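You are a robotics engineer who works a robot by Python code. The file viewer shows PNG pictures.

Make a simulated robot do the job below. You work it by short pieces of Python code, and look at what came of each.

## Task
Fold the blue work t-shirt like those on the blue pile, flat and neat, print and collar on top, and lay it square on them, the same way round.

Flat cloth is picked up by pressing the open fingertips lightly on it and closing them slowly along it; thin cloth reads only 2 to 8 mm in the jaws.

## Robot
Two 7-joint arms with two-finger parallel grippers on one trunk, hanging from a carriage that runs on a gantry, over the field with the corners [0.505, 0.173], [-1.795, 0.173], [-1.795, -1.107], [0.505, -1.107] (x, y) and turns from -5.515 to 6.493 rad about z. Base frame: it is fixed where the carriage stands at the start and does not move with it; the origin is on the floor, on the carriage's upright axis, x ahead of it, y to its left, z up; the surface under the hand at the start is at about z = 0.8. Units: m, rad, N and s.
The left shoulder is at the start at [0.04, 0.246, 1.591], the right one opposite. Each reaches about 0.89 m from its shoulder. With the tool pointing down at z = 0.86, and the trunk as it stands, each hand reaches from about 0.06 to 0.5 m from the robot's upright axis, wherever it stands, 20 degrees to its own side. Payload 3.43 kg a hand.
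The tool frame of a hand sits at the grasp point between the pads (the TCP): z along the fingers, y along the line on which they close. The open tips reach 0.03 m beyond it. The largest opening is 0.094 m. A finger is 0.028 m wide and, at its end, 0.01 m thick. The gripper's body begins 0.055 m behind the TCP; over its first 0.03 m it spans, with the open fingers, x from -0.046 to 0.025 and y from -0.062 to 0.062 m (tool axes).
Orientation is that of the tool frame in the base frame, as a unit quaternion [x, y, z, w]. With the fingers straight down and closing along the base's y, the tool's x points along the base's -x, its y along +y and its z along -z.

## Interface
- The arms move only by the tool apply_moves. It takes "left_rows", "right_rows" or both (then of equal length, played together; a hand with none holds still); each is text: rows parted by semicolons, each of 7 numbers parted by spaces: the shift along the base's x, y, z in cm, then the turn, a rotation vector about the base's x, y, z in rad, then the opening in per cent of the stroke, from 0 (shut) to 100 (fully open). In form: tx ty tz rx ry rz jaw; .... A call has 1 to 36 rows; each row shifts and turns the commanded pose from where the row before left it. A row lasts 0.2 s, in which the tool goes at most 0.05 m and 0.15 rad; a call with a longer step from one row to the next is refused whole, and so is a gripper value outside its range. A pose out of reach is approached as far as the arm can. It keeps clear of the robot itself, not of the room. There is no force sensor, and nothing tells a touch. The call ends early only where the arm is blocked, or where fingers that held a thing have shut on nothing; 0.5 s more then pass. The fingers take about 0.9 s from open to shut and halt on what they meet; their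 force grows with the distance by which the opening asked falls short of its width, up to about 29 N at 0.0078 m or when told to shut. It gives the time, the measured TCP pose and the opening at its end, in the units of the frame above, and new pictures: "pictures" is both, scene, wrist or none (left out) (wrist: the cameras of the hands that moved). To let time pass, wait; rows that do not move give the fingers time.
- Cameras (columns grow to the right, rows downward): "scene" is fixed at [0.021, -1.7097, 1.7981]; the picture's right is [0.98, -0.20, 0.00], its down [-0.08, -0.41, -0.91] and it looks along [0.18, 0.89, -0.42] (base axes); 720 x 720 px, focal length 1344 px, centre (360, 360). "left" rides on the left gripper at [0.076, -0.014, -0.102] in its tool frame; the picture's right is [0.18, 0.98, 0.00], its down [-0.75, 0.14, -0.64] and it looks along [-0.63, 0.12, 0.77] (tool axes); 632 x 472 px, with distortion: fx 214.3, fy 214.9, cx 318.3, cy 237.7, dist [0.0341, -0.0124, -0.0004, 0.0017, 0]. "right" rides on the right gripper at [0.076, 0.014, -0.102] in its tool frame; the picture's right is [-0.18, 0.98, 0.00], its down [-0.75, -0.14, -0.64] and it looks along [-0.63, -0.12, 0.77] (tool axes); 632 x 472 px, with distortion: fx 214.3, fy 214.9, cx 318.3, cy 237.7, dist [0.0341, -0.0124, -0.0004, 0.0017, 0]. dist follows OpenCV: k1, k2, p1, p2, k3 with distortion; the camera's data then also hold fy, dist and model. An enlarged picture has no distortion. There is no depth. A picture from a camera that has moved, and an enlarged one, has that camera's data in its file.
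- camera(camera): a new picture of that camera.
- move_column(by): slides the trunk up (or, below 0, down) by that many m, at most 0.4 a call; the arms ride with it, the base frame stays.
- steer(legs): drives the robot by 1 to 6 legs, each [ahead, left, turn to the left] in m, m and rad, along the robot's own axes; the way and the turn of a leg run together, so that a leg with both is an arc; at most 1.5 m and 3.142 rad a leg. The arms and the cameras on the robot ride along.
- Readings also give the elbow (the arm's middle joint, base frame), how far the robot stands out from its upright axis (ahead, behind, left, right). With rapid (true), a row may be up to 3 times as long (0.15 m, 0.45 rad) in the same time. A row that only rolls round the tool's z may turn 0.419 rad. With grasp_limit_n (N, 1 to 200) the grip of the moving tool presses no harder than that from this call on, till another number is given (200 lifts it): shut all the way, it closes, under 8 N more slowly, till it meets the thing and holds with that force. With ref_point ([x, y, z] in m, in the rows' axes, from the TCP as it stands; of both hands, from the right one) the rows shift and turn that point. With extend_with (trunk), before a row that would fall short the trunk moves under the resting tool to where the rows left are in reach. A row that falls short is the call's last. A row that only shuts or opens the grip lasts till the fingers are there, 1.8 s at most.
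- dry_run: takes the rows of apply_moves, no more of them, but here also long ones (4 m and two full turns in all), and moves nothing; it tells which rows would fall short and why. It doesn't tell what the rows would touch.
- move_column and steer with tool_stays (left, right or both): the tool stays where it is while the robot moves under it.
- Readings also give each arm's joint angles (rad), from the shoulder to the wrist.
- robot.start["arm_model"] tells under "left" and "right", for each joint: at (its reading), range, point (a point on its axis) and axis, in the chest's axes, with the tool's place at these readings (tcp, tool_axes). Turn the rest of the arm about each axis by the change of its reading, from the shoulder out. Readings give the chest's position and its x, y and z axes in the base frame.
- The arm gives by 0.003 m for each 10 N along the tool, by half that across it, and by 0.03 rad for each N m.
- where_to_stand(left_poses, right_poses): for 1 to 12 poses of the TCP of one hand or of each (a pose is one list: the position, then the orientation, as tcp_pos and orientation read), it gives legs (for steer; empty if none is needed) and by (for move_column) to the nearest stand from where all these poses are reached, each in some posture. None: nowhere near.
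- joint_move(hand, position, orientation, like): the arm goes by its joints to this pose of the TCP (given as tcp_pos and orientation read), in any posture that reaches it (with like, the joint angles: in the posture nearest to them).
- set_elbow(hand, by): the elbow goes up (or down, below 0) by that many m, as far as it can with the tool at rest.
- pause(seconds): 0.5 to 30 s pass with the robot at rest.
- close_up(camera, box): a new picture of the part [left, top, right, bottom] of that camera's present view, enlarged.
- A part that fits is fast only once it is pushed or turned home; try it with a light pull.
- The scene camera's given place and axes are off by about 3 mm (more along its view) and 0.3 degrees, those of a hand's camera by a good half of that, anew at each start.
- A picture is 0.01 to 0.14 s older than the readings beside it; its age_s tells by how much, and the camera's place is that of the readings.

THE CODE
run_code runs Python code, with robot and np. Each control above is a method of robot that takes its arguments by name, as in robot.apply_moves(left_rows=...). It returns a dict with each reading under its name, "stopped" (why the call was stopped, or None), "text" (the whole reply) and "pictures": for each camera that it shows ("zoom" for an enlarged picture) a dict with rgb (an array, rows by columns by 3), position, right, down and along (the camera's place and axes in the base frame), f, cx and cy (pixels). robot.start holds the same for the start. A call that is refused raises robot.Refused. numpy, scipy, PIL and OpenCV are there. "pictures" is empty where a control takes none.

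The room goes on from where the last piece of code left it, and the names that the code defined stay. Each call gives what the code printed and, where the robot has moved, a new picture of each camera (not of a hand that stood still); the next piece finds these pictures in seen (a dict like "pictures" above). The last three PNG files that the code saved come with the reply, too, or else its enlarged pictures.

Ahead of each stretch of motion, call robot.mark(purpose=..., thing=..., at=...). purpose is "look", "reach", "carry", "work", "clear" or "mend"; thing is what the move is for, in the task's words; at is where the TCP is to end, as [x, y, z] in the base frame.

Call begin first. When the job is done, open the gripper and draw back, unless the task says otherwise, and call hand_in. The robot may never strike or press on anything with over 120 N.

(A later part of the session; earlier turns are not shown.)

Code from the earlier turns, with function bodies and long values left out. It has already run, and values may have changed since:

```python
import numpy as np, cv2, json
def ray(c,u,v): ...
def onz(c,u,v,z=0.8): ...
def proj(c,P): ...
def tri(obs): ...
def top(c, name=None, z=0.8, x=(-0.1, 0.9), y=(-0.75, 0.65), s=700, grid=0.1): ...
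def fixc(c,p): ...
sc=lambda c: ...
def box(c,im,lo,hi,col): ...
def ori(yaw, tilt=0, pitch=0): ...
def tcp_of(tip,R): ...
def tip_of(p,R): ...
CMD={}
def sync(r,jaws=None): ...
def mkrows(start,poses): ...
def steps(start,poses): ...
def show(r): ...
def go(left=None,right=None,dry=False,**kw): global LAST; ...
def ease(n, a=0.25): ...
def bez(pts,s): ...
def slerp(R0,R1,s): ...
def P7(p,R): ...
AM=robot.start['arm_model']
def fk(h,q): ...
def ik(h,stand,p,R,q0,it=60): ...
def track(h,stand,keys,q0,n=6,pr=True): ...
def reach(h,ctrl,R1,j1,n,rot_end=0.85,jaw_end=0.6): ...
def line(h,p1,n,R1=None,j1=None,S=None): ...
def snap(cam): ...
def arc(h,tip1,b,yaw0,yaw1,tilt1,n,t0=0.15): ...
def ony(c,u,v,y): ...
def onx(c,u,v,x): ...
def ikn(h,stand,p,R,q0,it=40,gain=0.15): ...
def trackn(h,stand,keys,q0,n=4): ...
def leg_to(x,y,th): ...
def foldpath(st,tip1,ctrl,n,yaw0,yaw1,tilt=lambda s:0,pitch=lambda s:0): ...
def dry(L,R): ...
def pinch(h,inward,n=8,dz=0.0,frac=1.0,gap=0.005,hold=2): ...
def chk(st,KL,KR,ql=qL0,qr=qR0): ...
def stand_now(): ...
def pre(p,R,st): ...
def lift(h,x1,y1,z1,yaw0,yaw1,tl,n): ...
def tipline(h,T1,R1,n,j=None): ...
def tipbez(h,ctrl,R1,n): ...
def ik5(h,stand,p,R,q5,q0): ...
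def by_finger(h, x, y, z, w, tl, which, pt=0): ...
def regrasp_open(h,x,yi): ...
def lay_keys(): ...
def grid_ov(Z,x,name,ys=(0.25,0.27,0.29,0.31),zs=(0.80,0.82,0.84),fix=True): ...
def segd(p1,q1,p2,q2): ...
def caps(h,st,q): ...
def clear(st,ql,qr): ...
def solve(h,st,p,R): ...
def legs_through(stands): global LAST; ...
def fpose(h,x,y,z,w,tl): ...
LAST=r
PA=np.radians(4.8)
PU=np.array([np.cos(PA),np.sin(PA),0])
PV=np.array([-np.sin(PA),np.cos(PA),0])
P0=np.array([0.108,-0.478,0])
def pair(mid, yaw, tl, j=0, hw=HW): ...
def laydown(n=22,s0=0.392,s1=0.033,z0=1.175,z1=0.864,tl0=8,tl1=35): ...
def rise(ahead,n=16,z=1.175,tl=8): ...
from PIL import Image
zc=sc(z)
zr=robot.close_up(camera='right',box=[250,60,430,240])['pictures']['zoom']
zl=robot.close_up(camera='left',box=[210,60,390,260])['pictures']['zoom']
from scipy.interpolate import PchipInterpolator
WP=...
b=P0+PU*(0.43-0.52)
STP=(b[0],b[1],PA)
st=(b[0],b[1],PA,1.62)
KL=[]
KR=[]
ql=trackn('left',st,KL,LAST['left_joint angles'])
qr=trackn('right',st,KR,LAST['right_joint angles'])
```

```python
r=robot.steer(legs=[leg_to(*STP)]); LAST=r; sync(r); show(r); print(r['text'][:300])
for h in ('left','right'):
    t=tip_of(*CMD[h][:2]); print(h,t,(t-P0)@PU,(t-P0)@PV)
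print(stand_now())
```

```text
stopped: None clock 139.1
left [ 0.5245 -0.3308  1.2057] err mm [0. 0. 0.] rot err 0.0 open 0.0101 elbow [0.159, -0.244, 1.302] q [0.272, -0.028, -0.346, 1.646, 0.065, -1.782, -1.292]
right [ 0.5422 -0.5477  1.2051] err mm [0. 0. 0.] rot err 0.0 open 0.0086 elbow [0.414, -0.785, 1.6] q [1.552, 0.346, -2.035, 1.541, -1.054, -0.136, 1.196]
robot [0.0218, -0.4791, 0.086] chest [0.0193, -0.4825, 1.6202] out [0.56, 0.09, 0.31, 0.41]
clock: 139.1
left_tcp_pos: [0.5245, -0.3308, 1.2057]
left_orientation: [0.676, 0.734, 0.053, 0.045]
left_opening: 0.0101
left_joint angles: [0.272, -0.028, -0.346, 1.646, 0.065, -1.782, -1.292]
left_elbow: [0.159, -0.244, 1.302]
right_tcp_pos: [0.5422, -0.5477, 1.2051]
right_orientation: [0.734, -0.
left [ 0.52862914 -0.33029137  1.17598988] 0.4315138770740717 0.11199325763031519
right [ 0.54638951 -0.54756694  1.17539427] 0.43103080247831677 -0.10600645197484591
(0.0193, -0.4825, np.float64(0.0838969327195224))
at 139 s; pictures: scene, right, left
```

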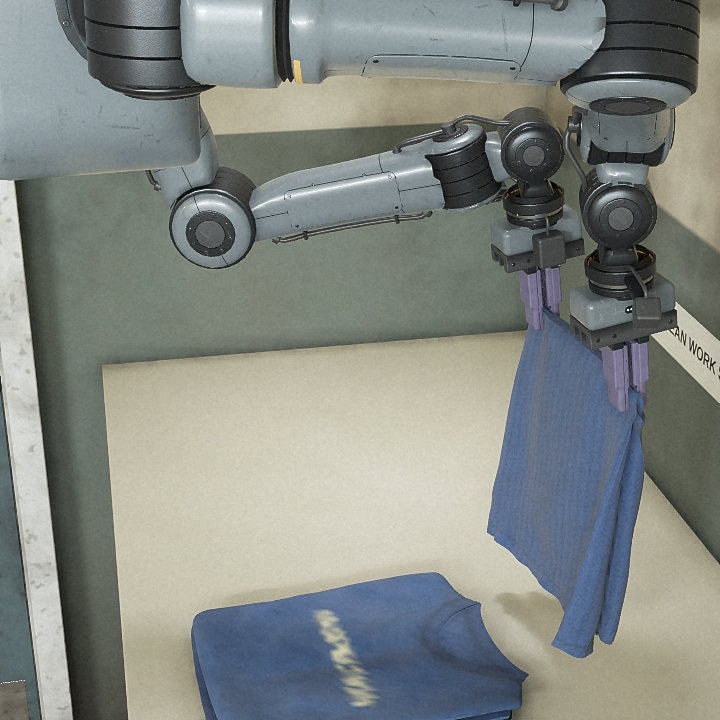

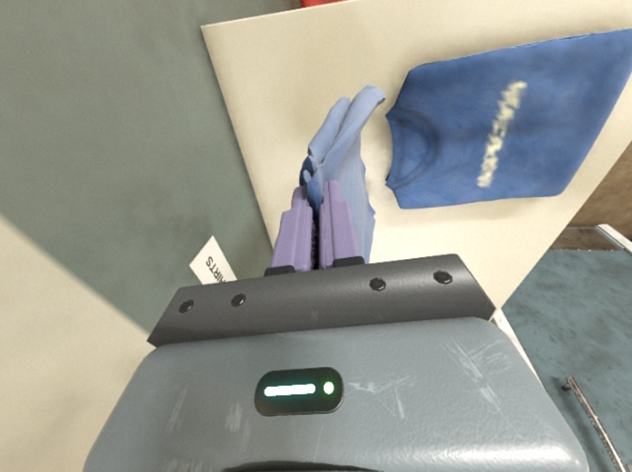

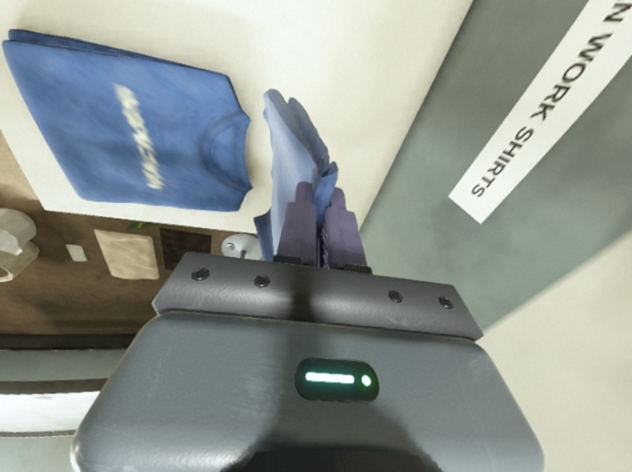

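```python
zr=robot.close_up(camera='right',box=[290,15,632,270])['pictures']['zoom']; Image.fromarray(zr['rgb']).save('z2.png')
zl=robot.close_up(camera='left',box=[0,15,342,270])['pictures']['zoom']; Image.fromarray(zl['rgb']).save('z3.png')
z=robot.close_up(camera='scene',box=[330,360,690,720])['pictures']['zoom']; zc=sc(z); Image.fromarray(z['rgb']).save('z1.png')
def sv(P): P=np.asarray(P); return np.round([(P-P0)@PU,(P-P0)@PV,P[2]],3)
```

```text
at 140 s; pictures: z2.png, z3.png, z1.png
```

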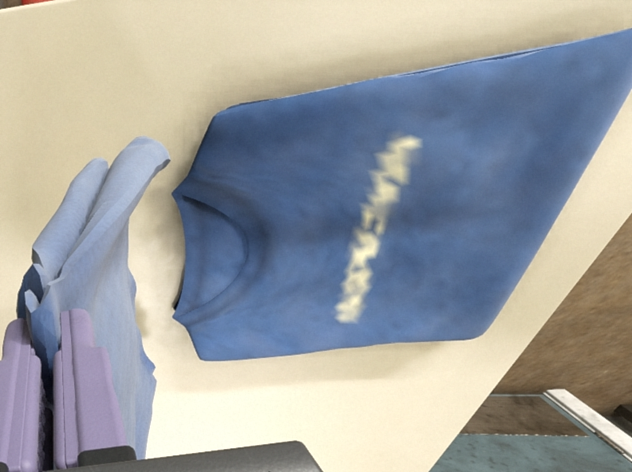

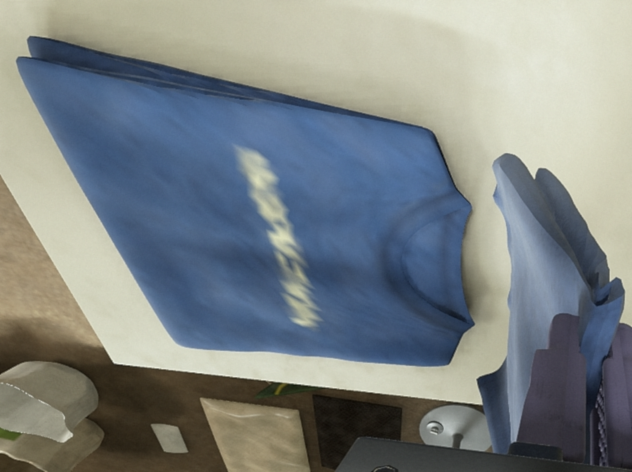

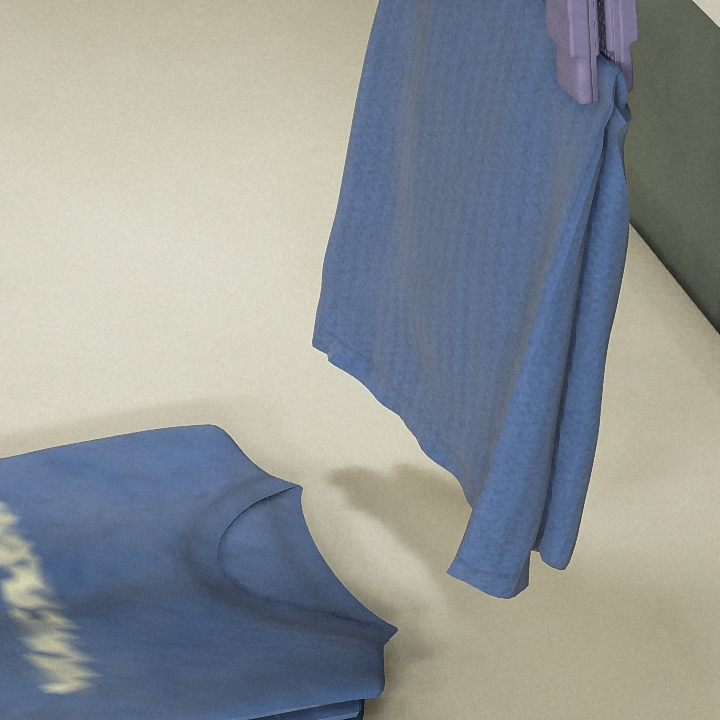

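```python
def T(n,*obs):
    P,e=tri(obs); print(n,sv(P),np.round(e,4)); return P
T('pile collar tip far',(zc,302,487),(zr,173,317),(zl,472,207))
T('pile collar tip near',(zc,398,629),(zr,171,193),(zl,475,324))
T('pile shoulder far',(zc,217,426),(zr,200,359),(zl,432,130))
T('pile shoulder near',(zc,381,696),(zr,215,114),(zl,449,365))
T('pile fold far',(zr,481,336),(zl,17,59))
print('fold near',sv(onz(zl,178,346,0.835)))
T('hem near corner',(zc,447,572),(zr,170,159),(zl,477,378))
T('hem near low',(zc,510,598),(zr,142,137))
T('shoulder near',(zc,560,570),(zr,98,159))
T('hem far',(zc,313,345),(zl,493,163))
T('hem far2',(zc,329,360),(zl,494,194))
def lay(n,u0=0,u1=1,WP=WP,dv=0.0):
    d=np.r_[0,np.cumsum(np.linalg.norm(np.diff(WP[:,:2],axis=0),axis=1))]; d/=d[-1]
    f=PchipInterpolator(d,WP); L=[];R=[]
    for u in u0+(u1-u0)*ease(n,0.2):
        s_,z_,t_=f(u); a,b=pair(P0+PU*s_+PV*dv+[0,0,z_],94.8,t_); L.append(a);R.append(b)
    return L,R
LL,LR=lay(26); print(dry(LL,LR))
```

```text
pile collar tip far [0.352 0.071 0.823] [0.0007 0.0009 0.0015]
pile collar tip near [ 0.355 -0.074  0.822] [0.0008 0.0003 0.0008]
pile shoulder far [0.317 0.135 0.832] [0.0012 0.0021 0.0012]
pile shoulder near [ 0.318 -0.137  0.832] [0.0013 0.0012 0.0024]
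pile fold far [0.009 0.128 0.837] [0.001 0.001]
fold near [ 0.005 -0.136  0.835]
hem near corner [ 0.362 -0.116  0.889] [0.0008 0.001  0.0011]
hem near low [ 0.387 -0.137  0.884] [0.0026 0.0026]
shoulder near [ 0.424 -0.127  0.886] [0.0005 0.0005]
hem far [0.378 0.126 0.888] [0.0004 0.0004]
hem far2 [0.379 0.102 0.892] [0.0007 0.0007]
right hand would fall short: row 20, 21, 22, 23, 24, 25 (row 20: joint 3 at its end (1 is at the shoulder); short by 0.022 m and 0.017 rad; another posture of the arm reaches the last pose; with extend_with the robot looks for a place from which the rows are in reach)
at 140 s; pictures: scene
```

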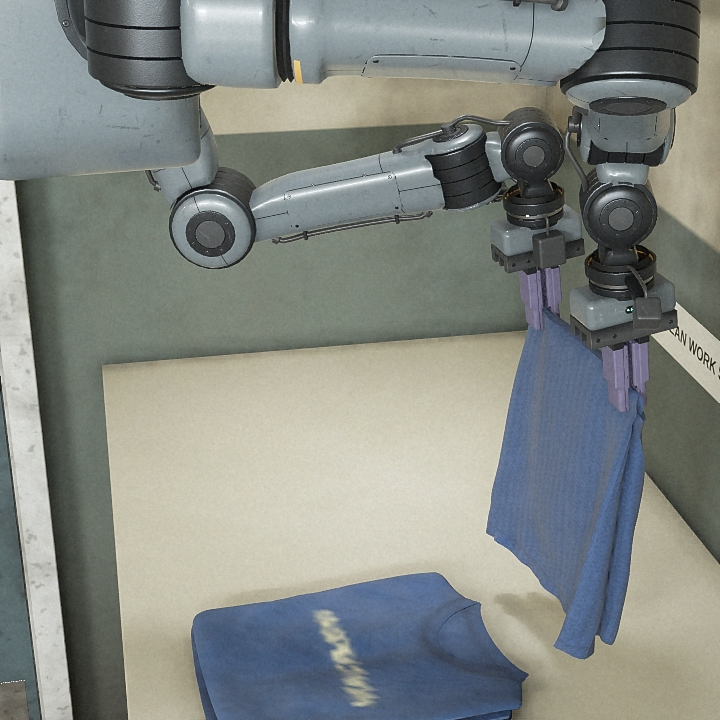

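```python
print('far hem low',sv(onz(zl,507,154,0.885)),'far shoulder',sv(onz(zl,543,168,0.886)))
print('near hem low',sv(onz(zr,142,137,0.885)),'near shoulder',sv(onz(zr,98,159,0.886)))
# edges of the fold near the jaws
print('near top',[sv(onz(zr,28,291,zz)) for zz in (1.18,1.19,1.2)])
print('far top',[sv(onz(zl,615,279,zz)) for zz in (1.18,1.19,1.2)])
T('near top',(zc,617,66),(zr,28,291))
d=np.r_[0,np.cumsum(np.linalg.norm(np.diff(WP[:,:2],axis=0),axis=1))]; print(d/d[-1], d[-1])
```

```text
far hem low [0.391 0.135 0.885] far shoulder [0.424 0.129 0.886]
near hem low [ 0.385 -0.136  0.885] near shoulder [ 0.424 -0.127  0.886]
near top [array([ 0.433, -0.131,  1.18 ]), array([ 0.43 , -0.135,  1.19 ]), array([ 0.427, -0.139,  1.2  ])]
far top [array([0.434, 0.142, 1.18 ]), array([0.431, 0.145, 1.19 ]), array([0.428, 0.149, 1.2  ])]
near top [ 0.425 -0.14   1.203] [0.0018 0.0018]
[0.         0.06023536 0.13278668 0.26333304 0.46215697 0.6197368
 0.78521605 0.91881485 1.        ] 0.5127701136518812
at 140 s; pictures: none, as the robot has not moved
```

```python
LL,LR=lay(14,0,0.462,dv=-0.001); t=dry(LL,LR); print(t)
if 'every row' in t:
    r=go(LL,LR,pictures='none')
```

```text
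every row is in reach
stopped: None clock 143.6
left [ 0.3127 -0.3529  1.1005] err mm [ 0.2 -0.5 -0.5] rot err 0.005 open 0.0099 elbow [0.033, -0.072, 1.322] q [-0.023, 0.576, -1.049, 2.037, 0.342, -1.347, -0.768]
right [ 0.3305 -0.5697  1.1006] err mm [-0.3 -0.  -0.4] rot err 0.006 open 0.0086 elbow [0.383, -0.807, 1.49] q [1.211, 0.396, -2.196, 2.007, -0.953, -0.972, 1.506]
robot [0.0217, -0.4793, 0.086] chest [0.0193, -0.4827, 1.6207] out [0.41, 0.09, 0.49, 0.43]
at 144 s; pictures: scene, right, left
```

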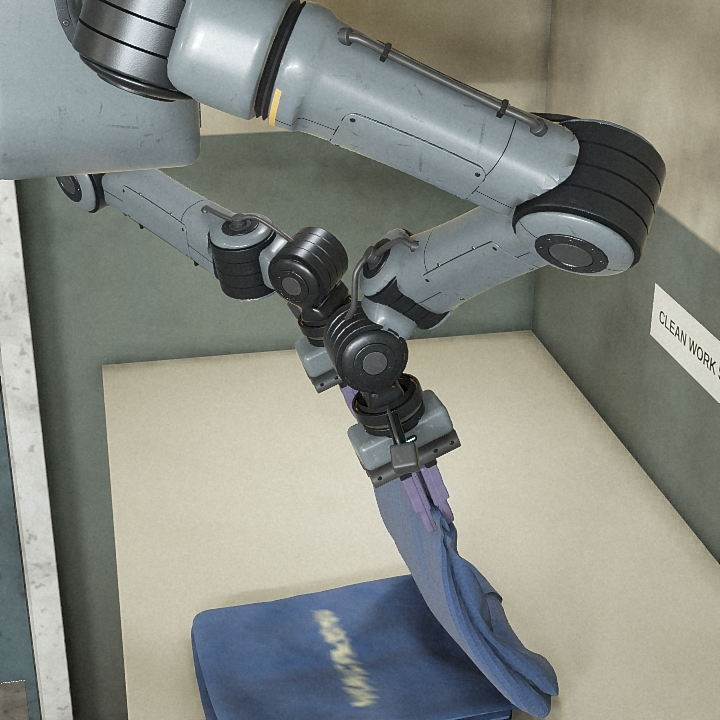

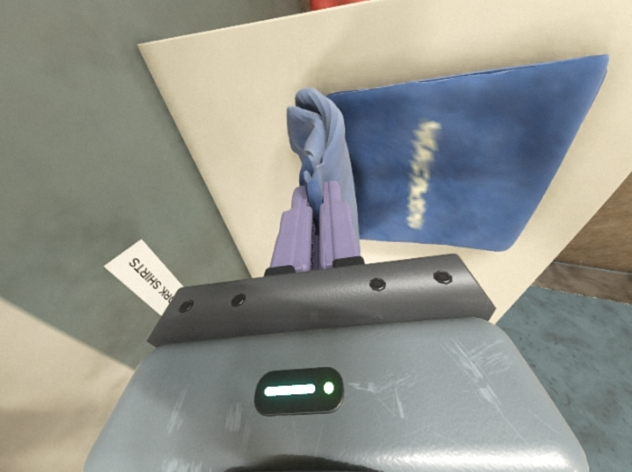

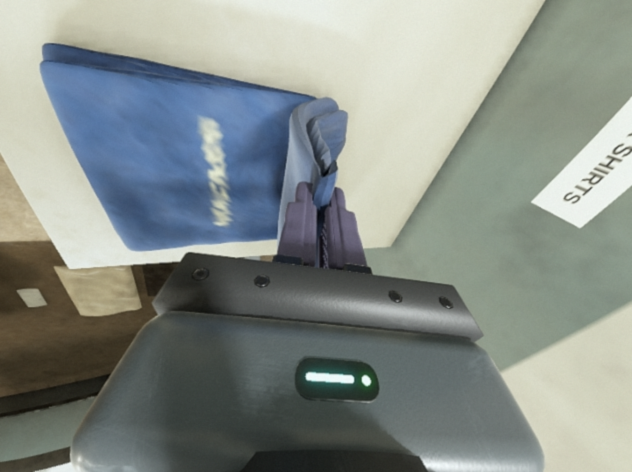

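```python
zr=robot.close_up(camera='right',box=[250,70,410,200])['pictures']['zoom']; Image.fromarray(zr['rgb']).save('z2.png')
zl=robot.close_up(camera='left',box=[230,80,390,210])['pictures']['zoom']; Image.fromarray(zl['rgb']).save('z3.png')
z=robot.close_up(camera='scene',box=[350,480,590,720])['pictures']['zoom']; zc=sc(z); Image.fromarray(z['rgb']).save('z1.png')
```

```text
at 147 s; pictures: z2.png, z3.png, z1.png
```

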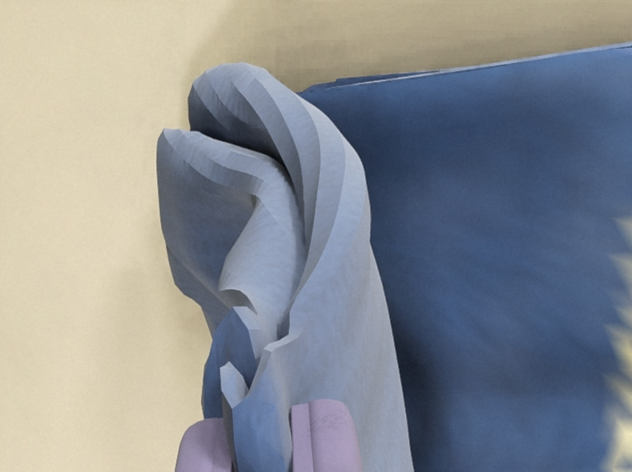

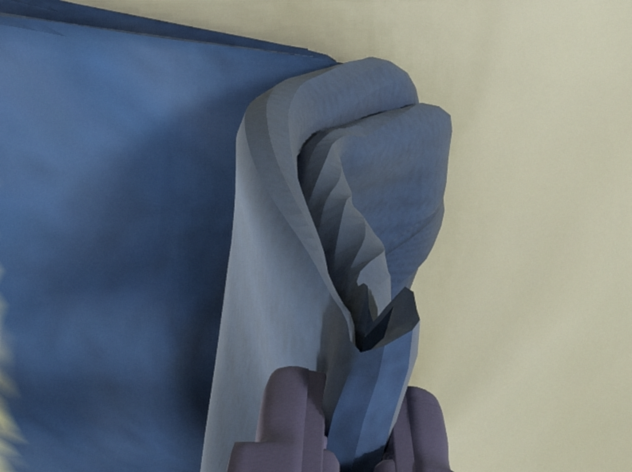

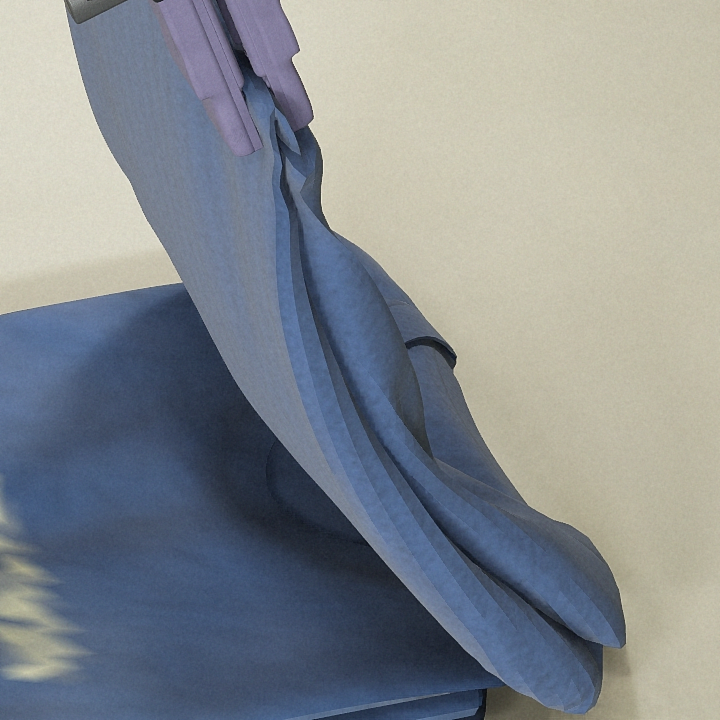

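```python
T('hem near',(zc,580,712),(zr,235,63))
T('shoulder near',(zc,622,646),(zr,163,130))
print('far hem',sv(onz(zl,375,58,0.84)),'far sh',sv(onz(zl,450,112,0.86)))
WP2=np.array([(0.225,1.073,21),(0.16,1.025,30),(0.10,0.965,39),(0.062,0.910,47),(0.043,0.868,55)])
b=P0+PU*(0.43-0.52-0.22); st=(b[0],b[1],PA,1.62)
KL=[];KR=[]
for s_,z_,t_ in list(WP2)+[(-0.03,0.875,55),(-0.07,0.95,45)]:
    a_,b_=pair(P0+PU*s_+[0,0,z_],94.8,t_); KL.append(a_[:2]); KR.append(b_[:2])
ql=trackn('left',st,KL,[0.272,-0.028,-0.346,1.646,0.065,-1.782,-1.292]); qr=trackn('right',st,KR,[1.552,0.346,-2.035,1.541,-1.054,-0.136,1.196])
print(np.array(AM['right']['range']))
```

```text
hem near [ 0.332 -0.153  0.825] [0.0049 0.0049]
shoulder near [ 0.361 -0.134  0.837] [0. 0.]
far hem [0.321 0.139 0.84 ] far sh [0.35  0.127 0.86 ]
  l [ 0.31 -0.35  1.1 ] e 0.000 q [ 0.18  0.09 -0.47  1.5   0.02 -1.29 -1.11] elb [-0.1  -0.23  1.29]
  l [ 0.24 -0.36  1.05] e 0.000 q [-0.1   0.03 -0.48  1.58  0.44 -0.96 -1.52] elb [-0.19 -0.26  1.28]
  l [ 0.18 -0.36  0.99] e 0.000 q [-0.33 -0.12 -0.31  1.49  0.37 -0.49 -1.68] elb [-0.26 -0.31  1.29]
  l [ 0.14 -0.37  0.93] e 0.000 q [-0.36 -0.16 -0.23  1.26  0.27 -0.08 -1.66] elb [-0.27 -0.32  1.3 ]
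  l [ 0.12 -0.37  0.89] e 0.000 q [-0.27 -0.2  -0.13  0.92  0.2   0.31 -1.65] elb [-0.24 -0.33  1.29]
  l [ 0.04 -0.37  0.89] e 0.000 q [-0.46 -0.19 -0.15  1.05  0.19  0.36 -1.67] elb [-0.29 -0.33  1.31]
  l [ 0.01 -0.38  0.97] e 0.000 q [-0.74 -0.15 -0.27  1.59  0.28 -0.06 -1.72] elb [-0.38 -0.33  1.35]
  r [ 0.33 -0.57  1.1 ] e 0.000 q [ 0.21  0.13 -0.49  1.49 -0.15 -1.29 -0.92] elb [-0.04 -0.77  1.3 ]
  r [ 0.26 -0.57  1.05] e 0.000 q [-0.09  0.03 -0.48  1.58  0.44 -0.96 -1.52] elb [-0.14 -0.74  1.28]
  r [ 0.2  -0.58  0.99] e 0.000 q [-0.32 -0.12 -0.31  1.49  0.37 -0.49 -1.68] elb [-0.22 -0.7   1.29]
  r [ 0.16 -0.58  0.93] e 0.000 q [-0.36 -0.16 -0.23  1.26  0.27 -0.08 -1.66] elb [-0.23 -0.69  1.3 ]
  r [ 0.14 -0.59  0.89] e 0.000 q [-0.27 -0.2  -0.13  0.92  0.2   0.31 -1.65] elb [-0.21 -0.68  1.29]
  r [ 0.06 -0.59  0.89] e 0.000 q [-0.45 -0.19 -0.15  1.05  0.19  0.36 -1.67] elb [-0.26 -0.69  1.31]
  r [ 0.03 -0.59  0.97] e 0.000 q [-0.74 -0.15 -0.27  1.59  0.28 -0.05 -1.72] elb [-0.35 -0.7   1.35]
[[-1.15192  2.96706]
 [-0.40143  2.56563]
 [-2.56563  2.56563]
 [ 0.03491  2.51327]
 [-1.46608  1.46608]
 [-2.00713  2.00713]
 [-3.00197  3.00197]]
at 147 s; pictures: none, as the robot has not moved
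```

```python
keep={h:CMD[h] for h in CMD}
r=robot.steer(legs=[[-0.22,0,0]],tool_stays='both'); LAST=r; show(r); sync(r)
LL,LR=lay(14,0,1,WP=WP2,dv=-0.001); print(dry(LL,LR))
```

```text
stopped: None clock 152.2
left [ 0.3147 -0.3524  1.1007] err mm [ 2.2  0.  -0.3] rot err 0.004 open 0.0099 elbow [-0.091, -0.225, 1.292] q [0.185, 0.103, -0.482, 1.499, -0.024, -1.286, -1.058]
right [ 0.3332 -0.5692  1.101 ] err mm [ 2.4  0.5 -0. ] rot err 0.007 open 0.0086 elbow [0.1859, -0.799, 1.529] q [1.344, 0.325, -2.131, 1.442, -0.75, -0.463, 1.077]
robot [-0.196, -0.5039, 0.083] chest [-0.1974, -0.501, 1.6198] out [0.55, 0.09, 0.34, 0.41]
every row is in reach
at 152 s; pictures: scene
```

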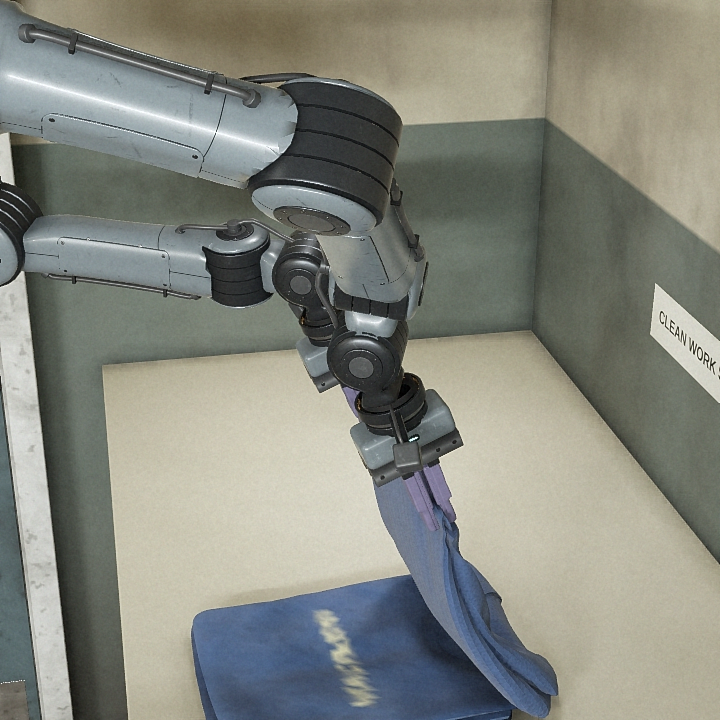

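```python
LL,LR=lay(16,0,1,WP=WP2,dv=-0.001)
r=go(LL,LR,pictures='none')
```

```text
stopped: None clock 156.5
left [ 0.1174 -0.3684  0.8855] err mm [0.1 0.4 0.3] rot err 0.002 open 0.0095 elbow [-0.177, -0.256, 1.28] q [-0.037, 0.073, -1.129, 0.737, 0.838, -0.072, -0.768]
right [ 0.1352 -0.5858  0.8846] err mm [-0.4  0.3 -0.6] rot err 0.004 open 0.0084 elbow [0.001, -0.744, 1.309] q [0.49, 0.089, -2.538, 0.803, 0.709, -1.045, 0.41]
robot [-0.196, -0.5039, 0.083] chest [-0.1975, -0.501, 1.62] out [0.36, 0.09, 0.33, 0.34]
at 157 s; pictures: scene, right, left
```

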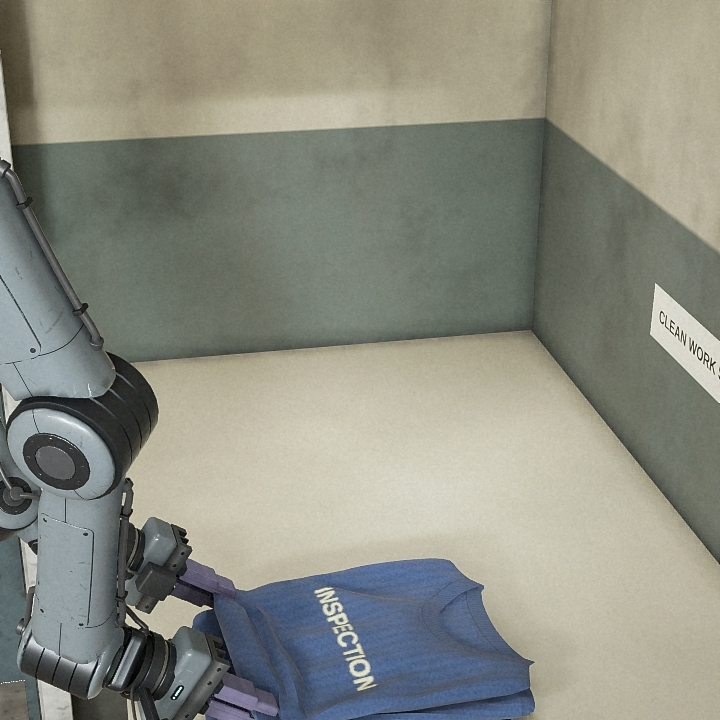

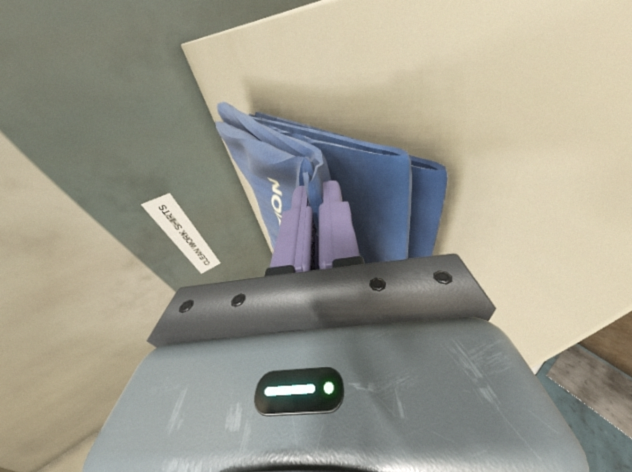

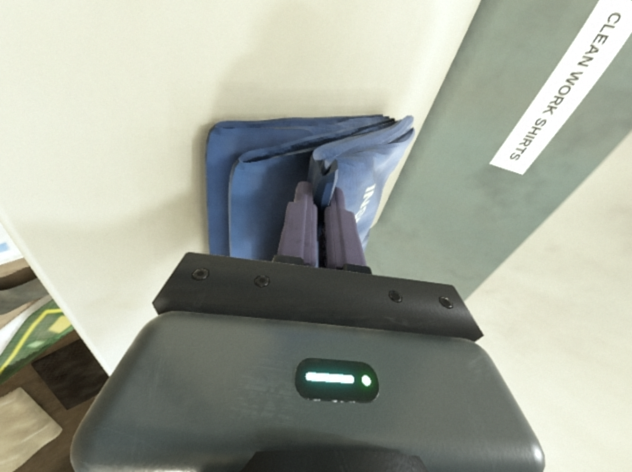

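```python
zr=robot.close_up(camera='right',box=[200,80,460,274])['pictures']['zoom']; Image.fromarray(zr['rgb']).save('z2.png')
zl=robot.close_up(camera='left',box=[185,90,425,270])['pictures']['zoom']; Image.fromarray(zl['rgb']).save('z3.png')
z=robot.close_up(camera='scene',box=[180,520,560,720])['pictures']['zoom']; zc=sc(z); Image.fromarray(z['rgb']).resize((z['rgb'].shape[1]*2,z['rgb'].shape[0]*2),Image.LANCZOS).save('z1.png'); print(z['rgb'].shape)
```

```text
(720, 720, 3)
at 157 s; pictures: z2.png, z3.png, z1.png
```

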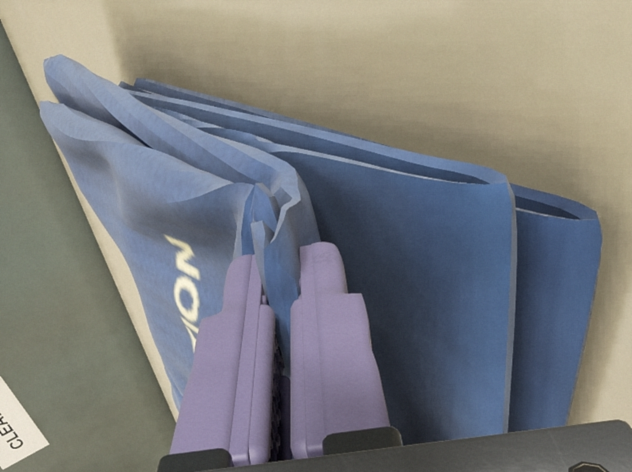

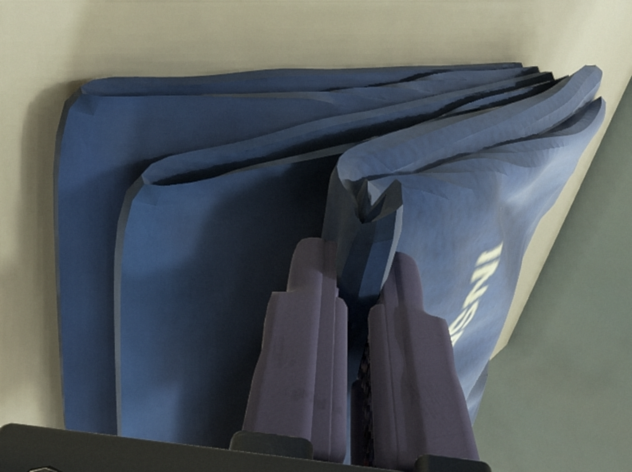

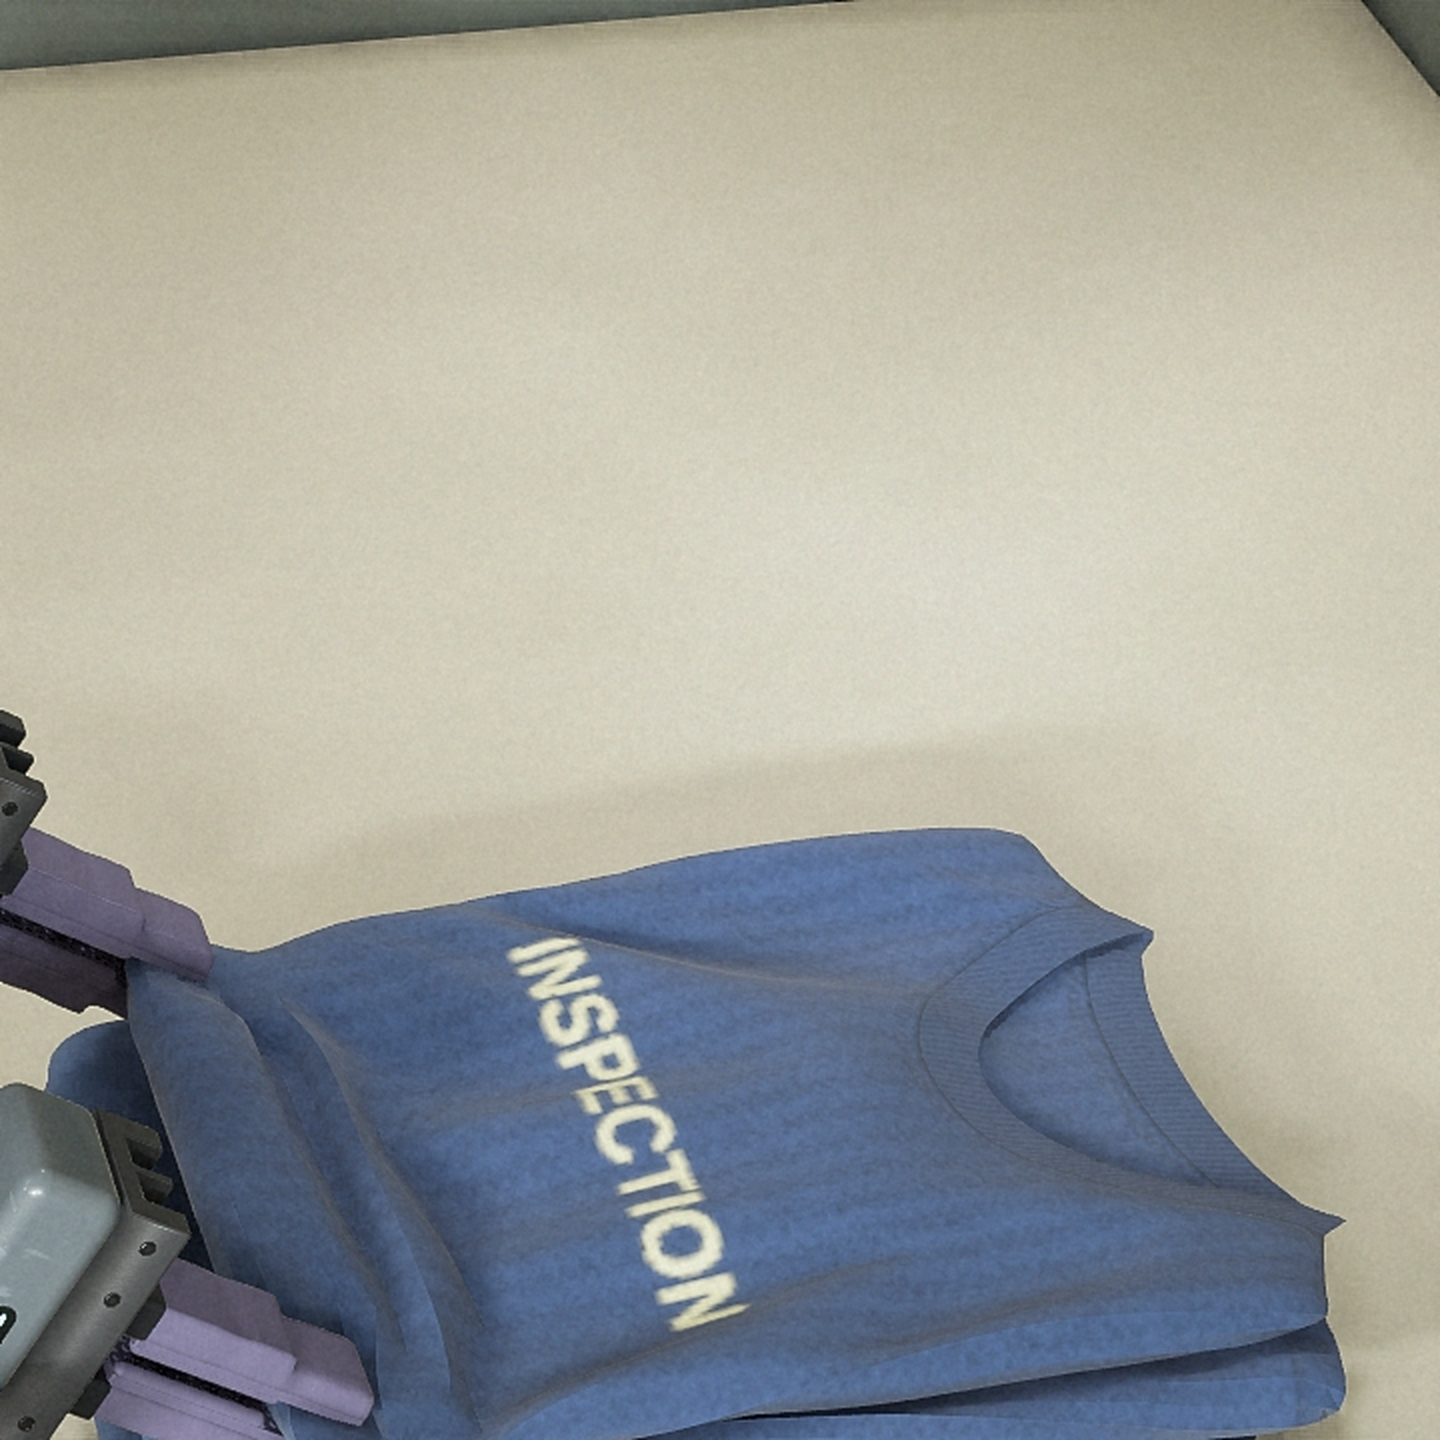

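```python
T('shoulder near',(zc,663,657),(zr,42,105))
T('hem near',(zc,670,703),(zr,52,58))
T('shoulder far',(zc,512,418),(zl,603,100))
for zz in (0.83,0.84,0.85,0.86):
    print(zz,'collar far',sv(onz(zc,576.5,466,zz)),'near',sv(onz(zc,672.5,610,zz)))
print('hem far',[sv(onz(zl,597,68,zz)) for zz in (0.835,0.84,0.845)])
T('print N end',(zc,338,665),(zr,166,236))
T('print I end',(zc,254,476),(zl,480,255))
print('pile top fold near',sv(onz(zr,505,180,0.835)),'far',sv(onz(zl,143,175,0.835)))
print('pile low fold near',sv(onz(zr,597,212,0.815)),'far',sv(onz(zl,80,88,0.815)))
for h in ('left','right'): print(h,sv(tip_of(*CMD[h][:2])))
print(LAST['clock'])
```

```text
shoulder near [ 0.327 -0.136  0.858] [0.0002 0.0002]
hem near [ 0.323 -0.158  0.842] [0.0006 0.0006]
shoulder far [0.33  0.126 0.854] [0.0012 0.0012]
0.83 collar far [0.365 0.096 0.83 ] near [ 0.365 -0.064  0.83 ]
0.84 collar far [0.36  0.083 0.84 ] near [ 0.359 -0.076  0.84 ]
0.85 collar far [0.354 0.069 0.85 ] near [ 0.354 -0.088  0.85 ]
0.86 collar far [0.348 0.055 0.86 ] near [ 0.348 -0.1    0.86 ]
hem far [array([0.362, 0.136, 0.835]), array([0.34 , 0.139, 0.84 ]), array([0.318, 0.141, 0.845])]
print N end [ 0.142 -0.099  0.866] [0.0002 0.0002]
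print I end [0.142 0.088 0.87 ] [0.0009 0.0009]
pile top fold near [-0.004 -0.139  0.835] far [0.004 0.134 0.835]
pile low fold near [-0.014 -0.126  0.815] far [0.005 0.145 0.815]
left [0.043 0.108 0.868]
right [ 0.043 -0.11   0.868]
156.5
at 157 s; pictures: none, as the robot has not moved
```

```python
def pp(s_,z_,t_,j=0,dv=0.001): return pair(P0+PU*s_+PV*dv+[0,0,z_],94.8,t_,j)
D=[pp(0.043-0.009*u,0.868-0.002*u,55+3*u,0,-0.001+0.003*u) for u in ease(4,0.3)]
DL=[a for a,b in D]; DR=[b for a,b in D]
W=[pp(0.034,0.866,58,18,0.002),pp(0.033,0.8665,58,32,0.002)]
for u in ease(14,0.25):
    s_,z_=bez([[0.033,0.8665],[-0.05,0.868],[-0.075,0.90],[-0.075,1.0]],u)
    W.append(pp(s_,z_,58-18*u**2,32+8*u,0.002))
WL=[a for a,b in W]; WR=[b for a,b in W]
print(dry(DL+WL,DR+WR))
for a in WL: print(sv(tip_of(*a[:2])),round(a[2]))
```

```text
every row is in reach
[0.034 0.111 0.866] 18
[0.033 0.111 0.866] 32
[0.028 0.111 0.867] 32
[0.017 0.111 0.867] 33
[0.002 0.111 0.869] 33
[-0.015  0.111  0.873] 34
[-0.03   0.111  0.878] 35
[-0.042  0.111  0.886] 35
[-0.052  0.111  0.896] 36
[-0.06   0.111  0.909] 37
[-0.066  0.111  0.924] 37
[-0.071  0.111  0.942] 38
[-0.073  0.111  0.962] 39
[-0.075  0.111  0.981] 39
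[-0.075  0.111  0.994] 40
[-0.075  0.111  1.   ] 40
at 157 s; pictures: scene
```

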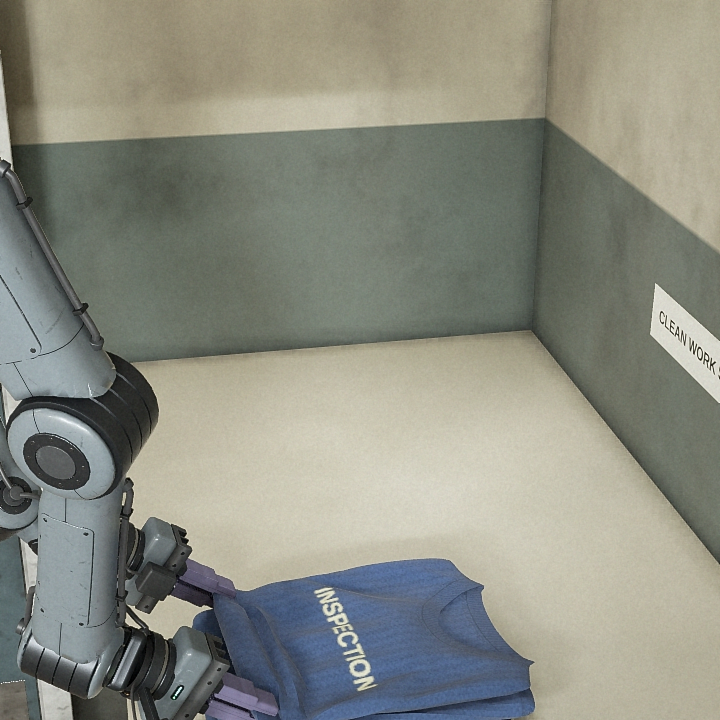

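```python
r=go(DL,DR,pictures='none')
robot.mark(purpose='clear', thing='folded blue t-shirt on the blue pile', at=[0.015,-0.485,1.02])
o=pp(0.034,0.866,58,33,0.002)
r=go([o[0]],[o[1]],pictures='none')
zr=robot.close_up(camera='right',box=[200,80,460,274])['pictures']['zoom']; Image.fromarray(zr['rgb']).save('z2.png')
zl=robot.close_up(camera='left',box=[185,90,425,270])['pictures']['zoom']; Image.fromarray(zl['rgb']).save('z3.png')
```

```text
stopped: None clock 158.0
left [ 0.107  -0.3666  0.8819] err mm [-0.2  0.1  0. ] rot err 0.006 open 0.0095 elbow [-0.177, -0.273, 1.281] q [-0.04, 0.021, -1.121, 0.611, 0.885, 0.033, -0.723]
right [ 0.125  -0.5835  0.882 ] err mm [-0.5  0.4  0.1] rot err 0.003 open 0.0084 elbow [-0.034, -0.735, 1.296] q [0.379, 0.059, -2.484, 0.651, 0.819, -0.991, 0.305]
robot [-0.196, -0.5039, 0.083] chest [-0.1975, -0.501, 1.6206] out [0.35, 0.09, 0.32, 0.33]
stopped: None clock 163.2
left [ 0.1068 -0.3667  0.882 ] err mm [-0.4 -0.   0.1] rot err 0.006 open 0.0315 elbow [-0.177, -0.273, 1.281] q [-0.042, 0.021, -1.121, 0.613, 0.887, 0.033, -0.724]
right [ 0.1252 -0.5836  0.882 ] err mm [-0.3  0.3  0.1] rot err 0.005 open 0.0312 elbow [-0.034, -0.735, 1.296] q [0.38, 0.059, -2.484, 0.651, 0.819, -0.991, 0.305]
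robot [-0.196, -0.5039, 0.083] chest [-0.1975, -0.501, 1.6205] out [0.35, 0.09, 0.32, 0.33]
at 163 s; pictures: scene, right, left, z2.png, z3.png
```

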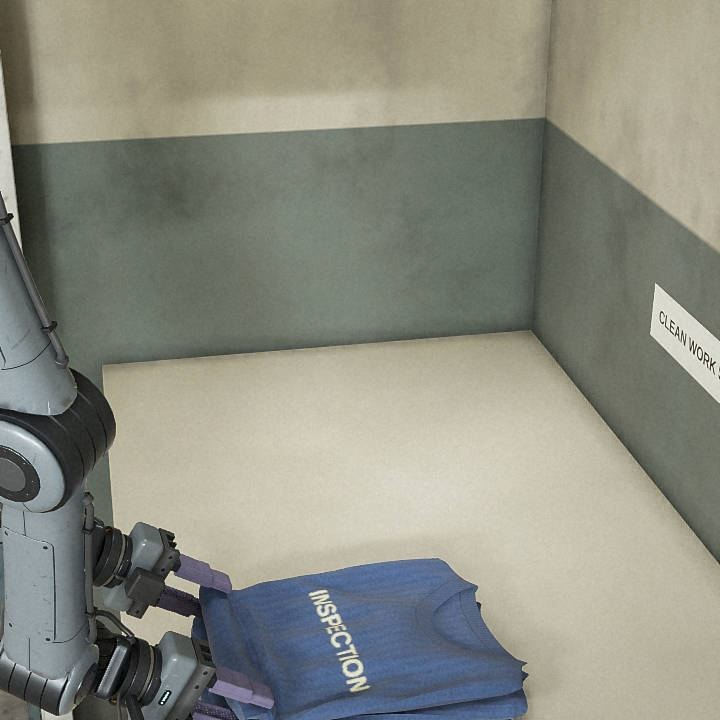

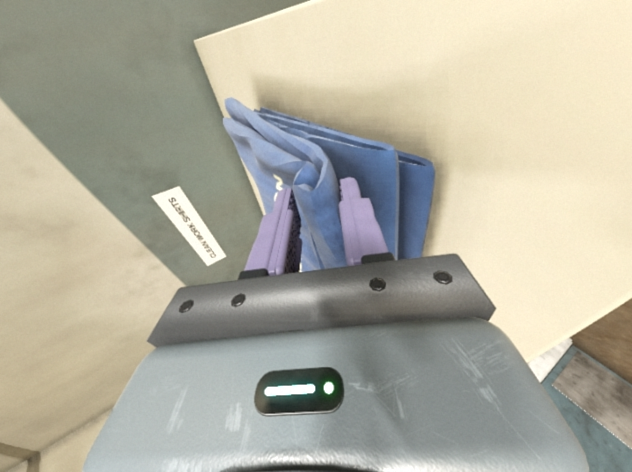

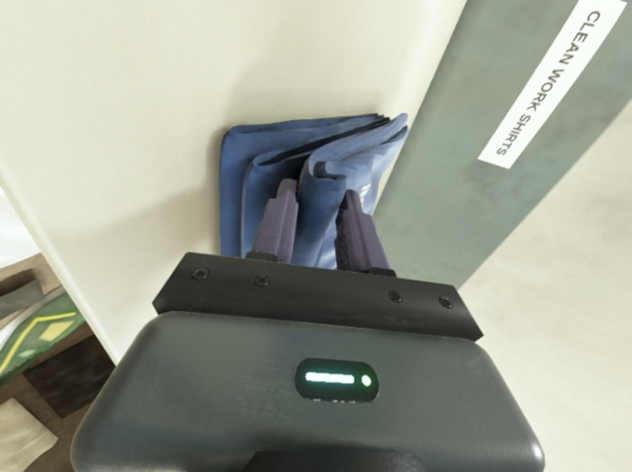

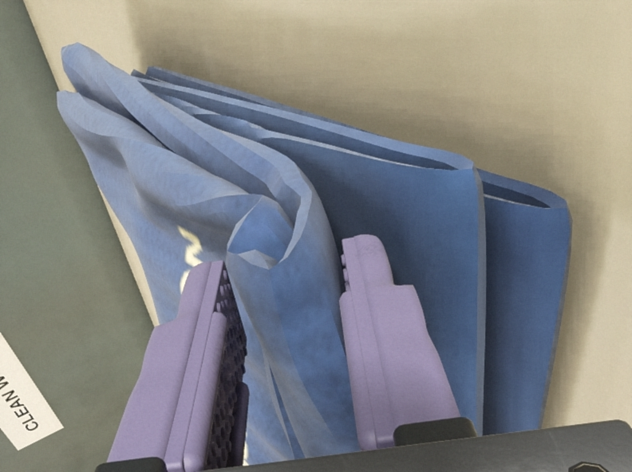

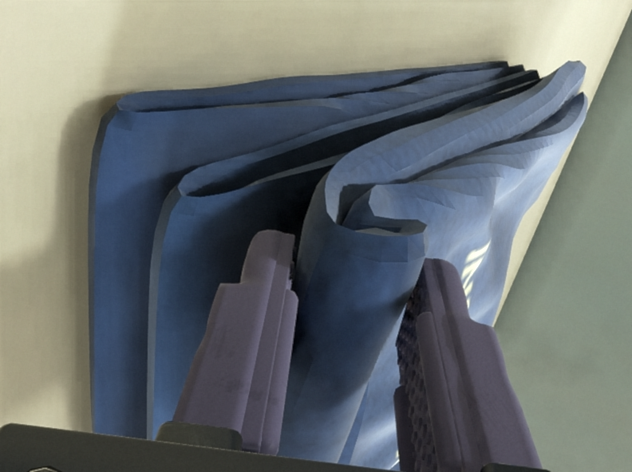

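```python
W=[]
for u in ease(8,0.3):
    s_,z_=bez([[0.034,0.866],[0.005,0.862],[-0.015,0.860],[-0.04,0.866]],u)
    W.append(pp(s_,z_,58,33,0.002))
WL=[a for a,b in W]; WR=[b for a,b in W]
t=dry(WL,WR); print(t)
if 'every row' in t:
    r=go(WL,WR,pictures='none')
    zr=robot.close_up(camera='right',box=[170,80,430,274])['pictures']['zoom']; Image.fromarray(zr['rgb']).save('z2.png')
    zl=robot.close_up(camera='left',box=[215,90,455,270])['pictures']['zoom']; Image.fromarray(zl['rgb']).save('z3.png')
```

```text
every row is in reach
stopped: None clock 165.3
left [ 0.0331 -0.3727  0.8814] err mm [-0.4  0.2 -0.5] rot err 0.004 open 0.0315 elbow [-0.22, -0.271, 1.282] q [-0.164, 0.038, -1.152, 0.656, 0.991, 0.073, -0.724]
right [ 0.0516 -0.5898  0.8816] err mm [-0.1  0.3 -0.3] rot err 0.003 open 0.0312 elbow [-0.1, -0.739, 1.281] q [0.171, 0.065, -2.314, 0.569, 1.087, -0.859, 0.009]
robot [-0.196, -0.5039, 0.085] chest [-0.1975, -0.501, 1.6195] out [0.28, 0.09, 0.32, 0.33]
at 165 s; pictures: scene, right, left, z2.png, z3.png
```

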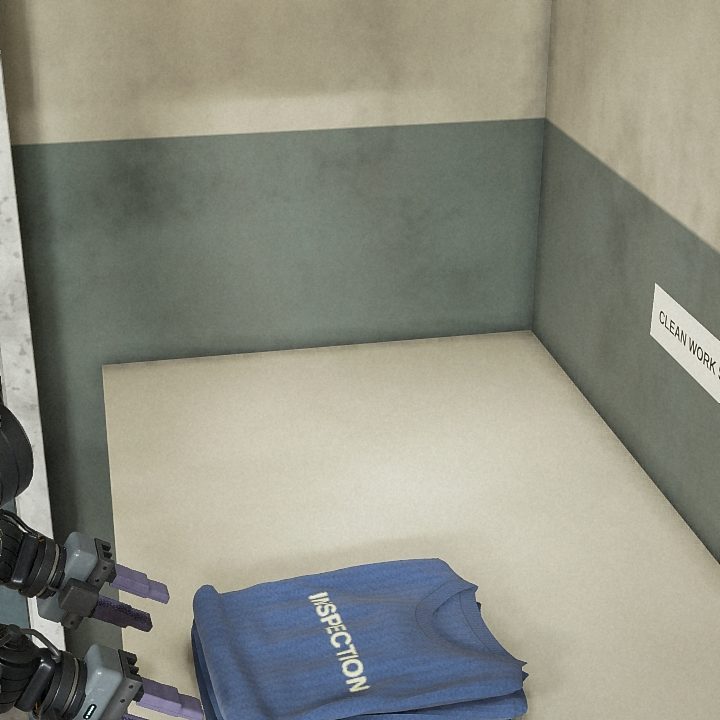

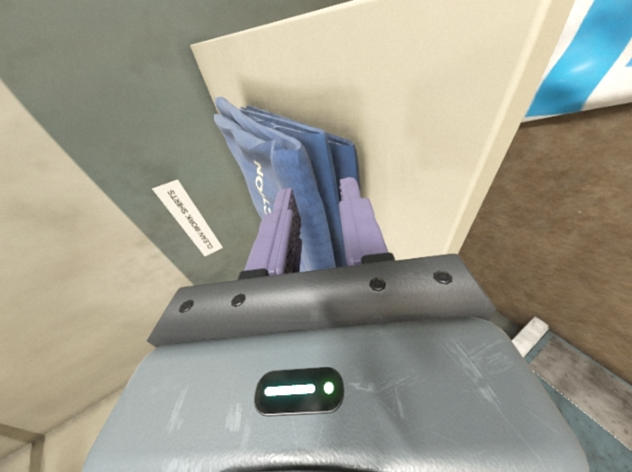

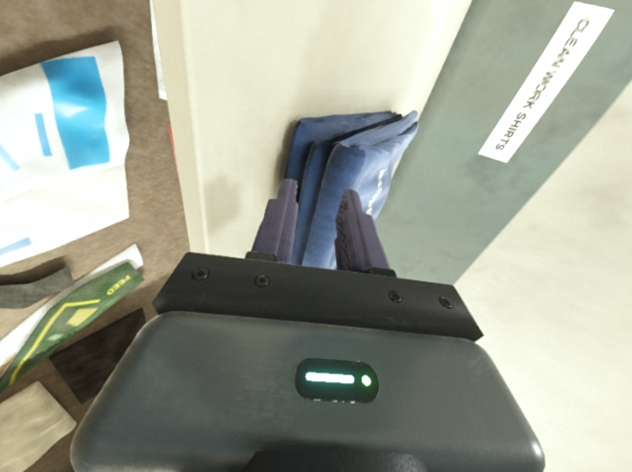

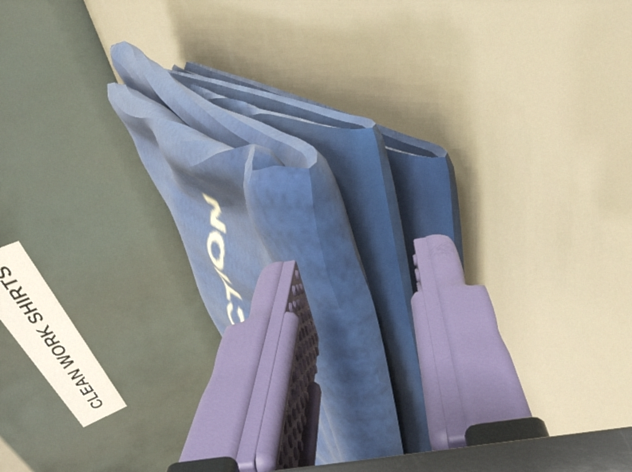

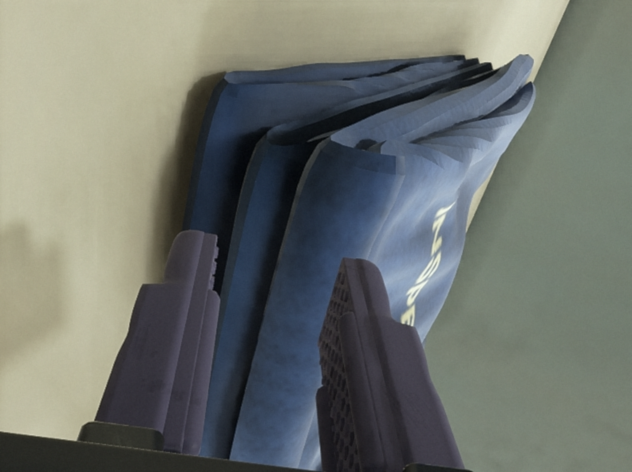

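```python
z=robot.close_up(camera='scene',box=[180,530,370,720])['pictures']['zoom']; zc1=sc(z); Image.fromarray(z['rgb']).save('z1.png')
z=robot.close_up(camera='scene',box=[360,530,550,720])['pictures']['zoom']; zc2=sc(z); Image.fromarray(z['rgb']).save('z4.png')
zr2=robot.close_up(camera='right',box=[205,88,345,193])['pictures']['zoom']; Image.fromarray(zr2['rgb']).save('z2.png')
```

```text
at 165 s; pictures: z1.png, z4.png, z2.png
```

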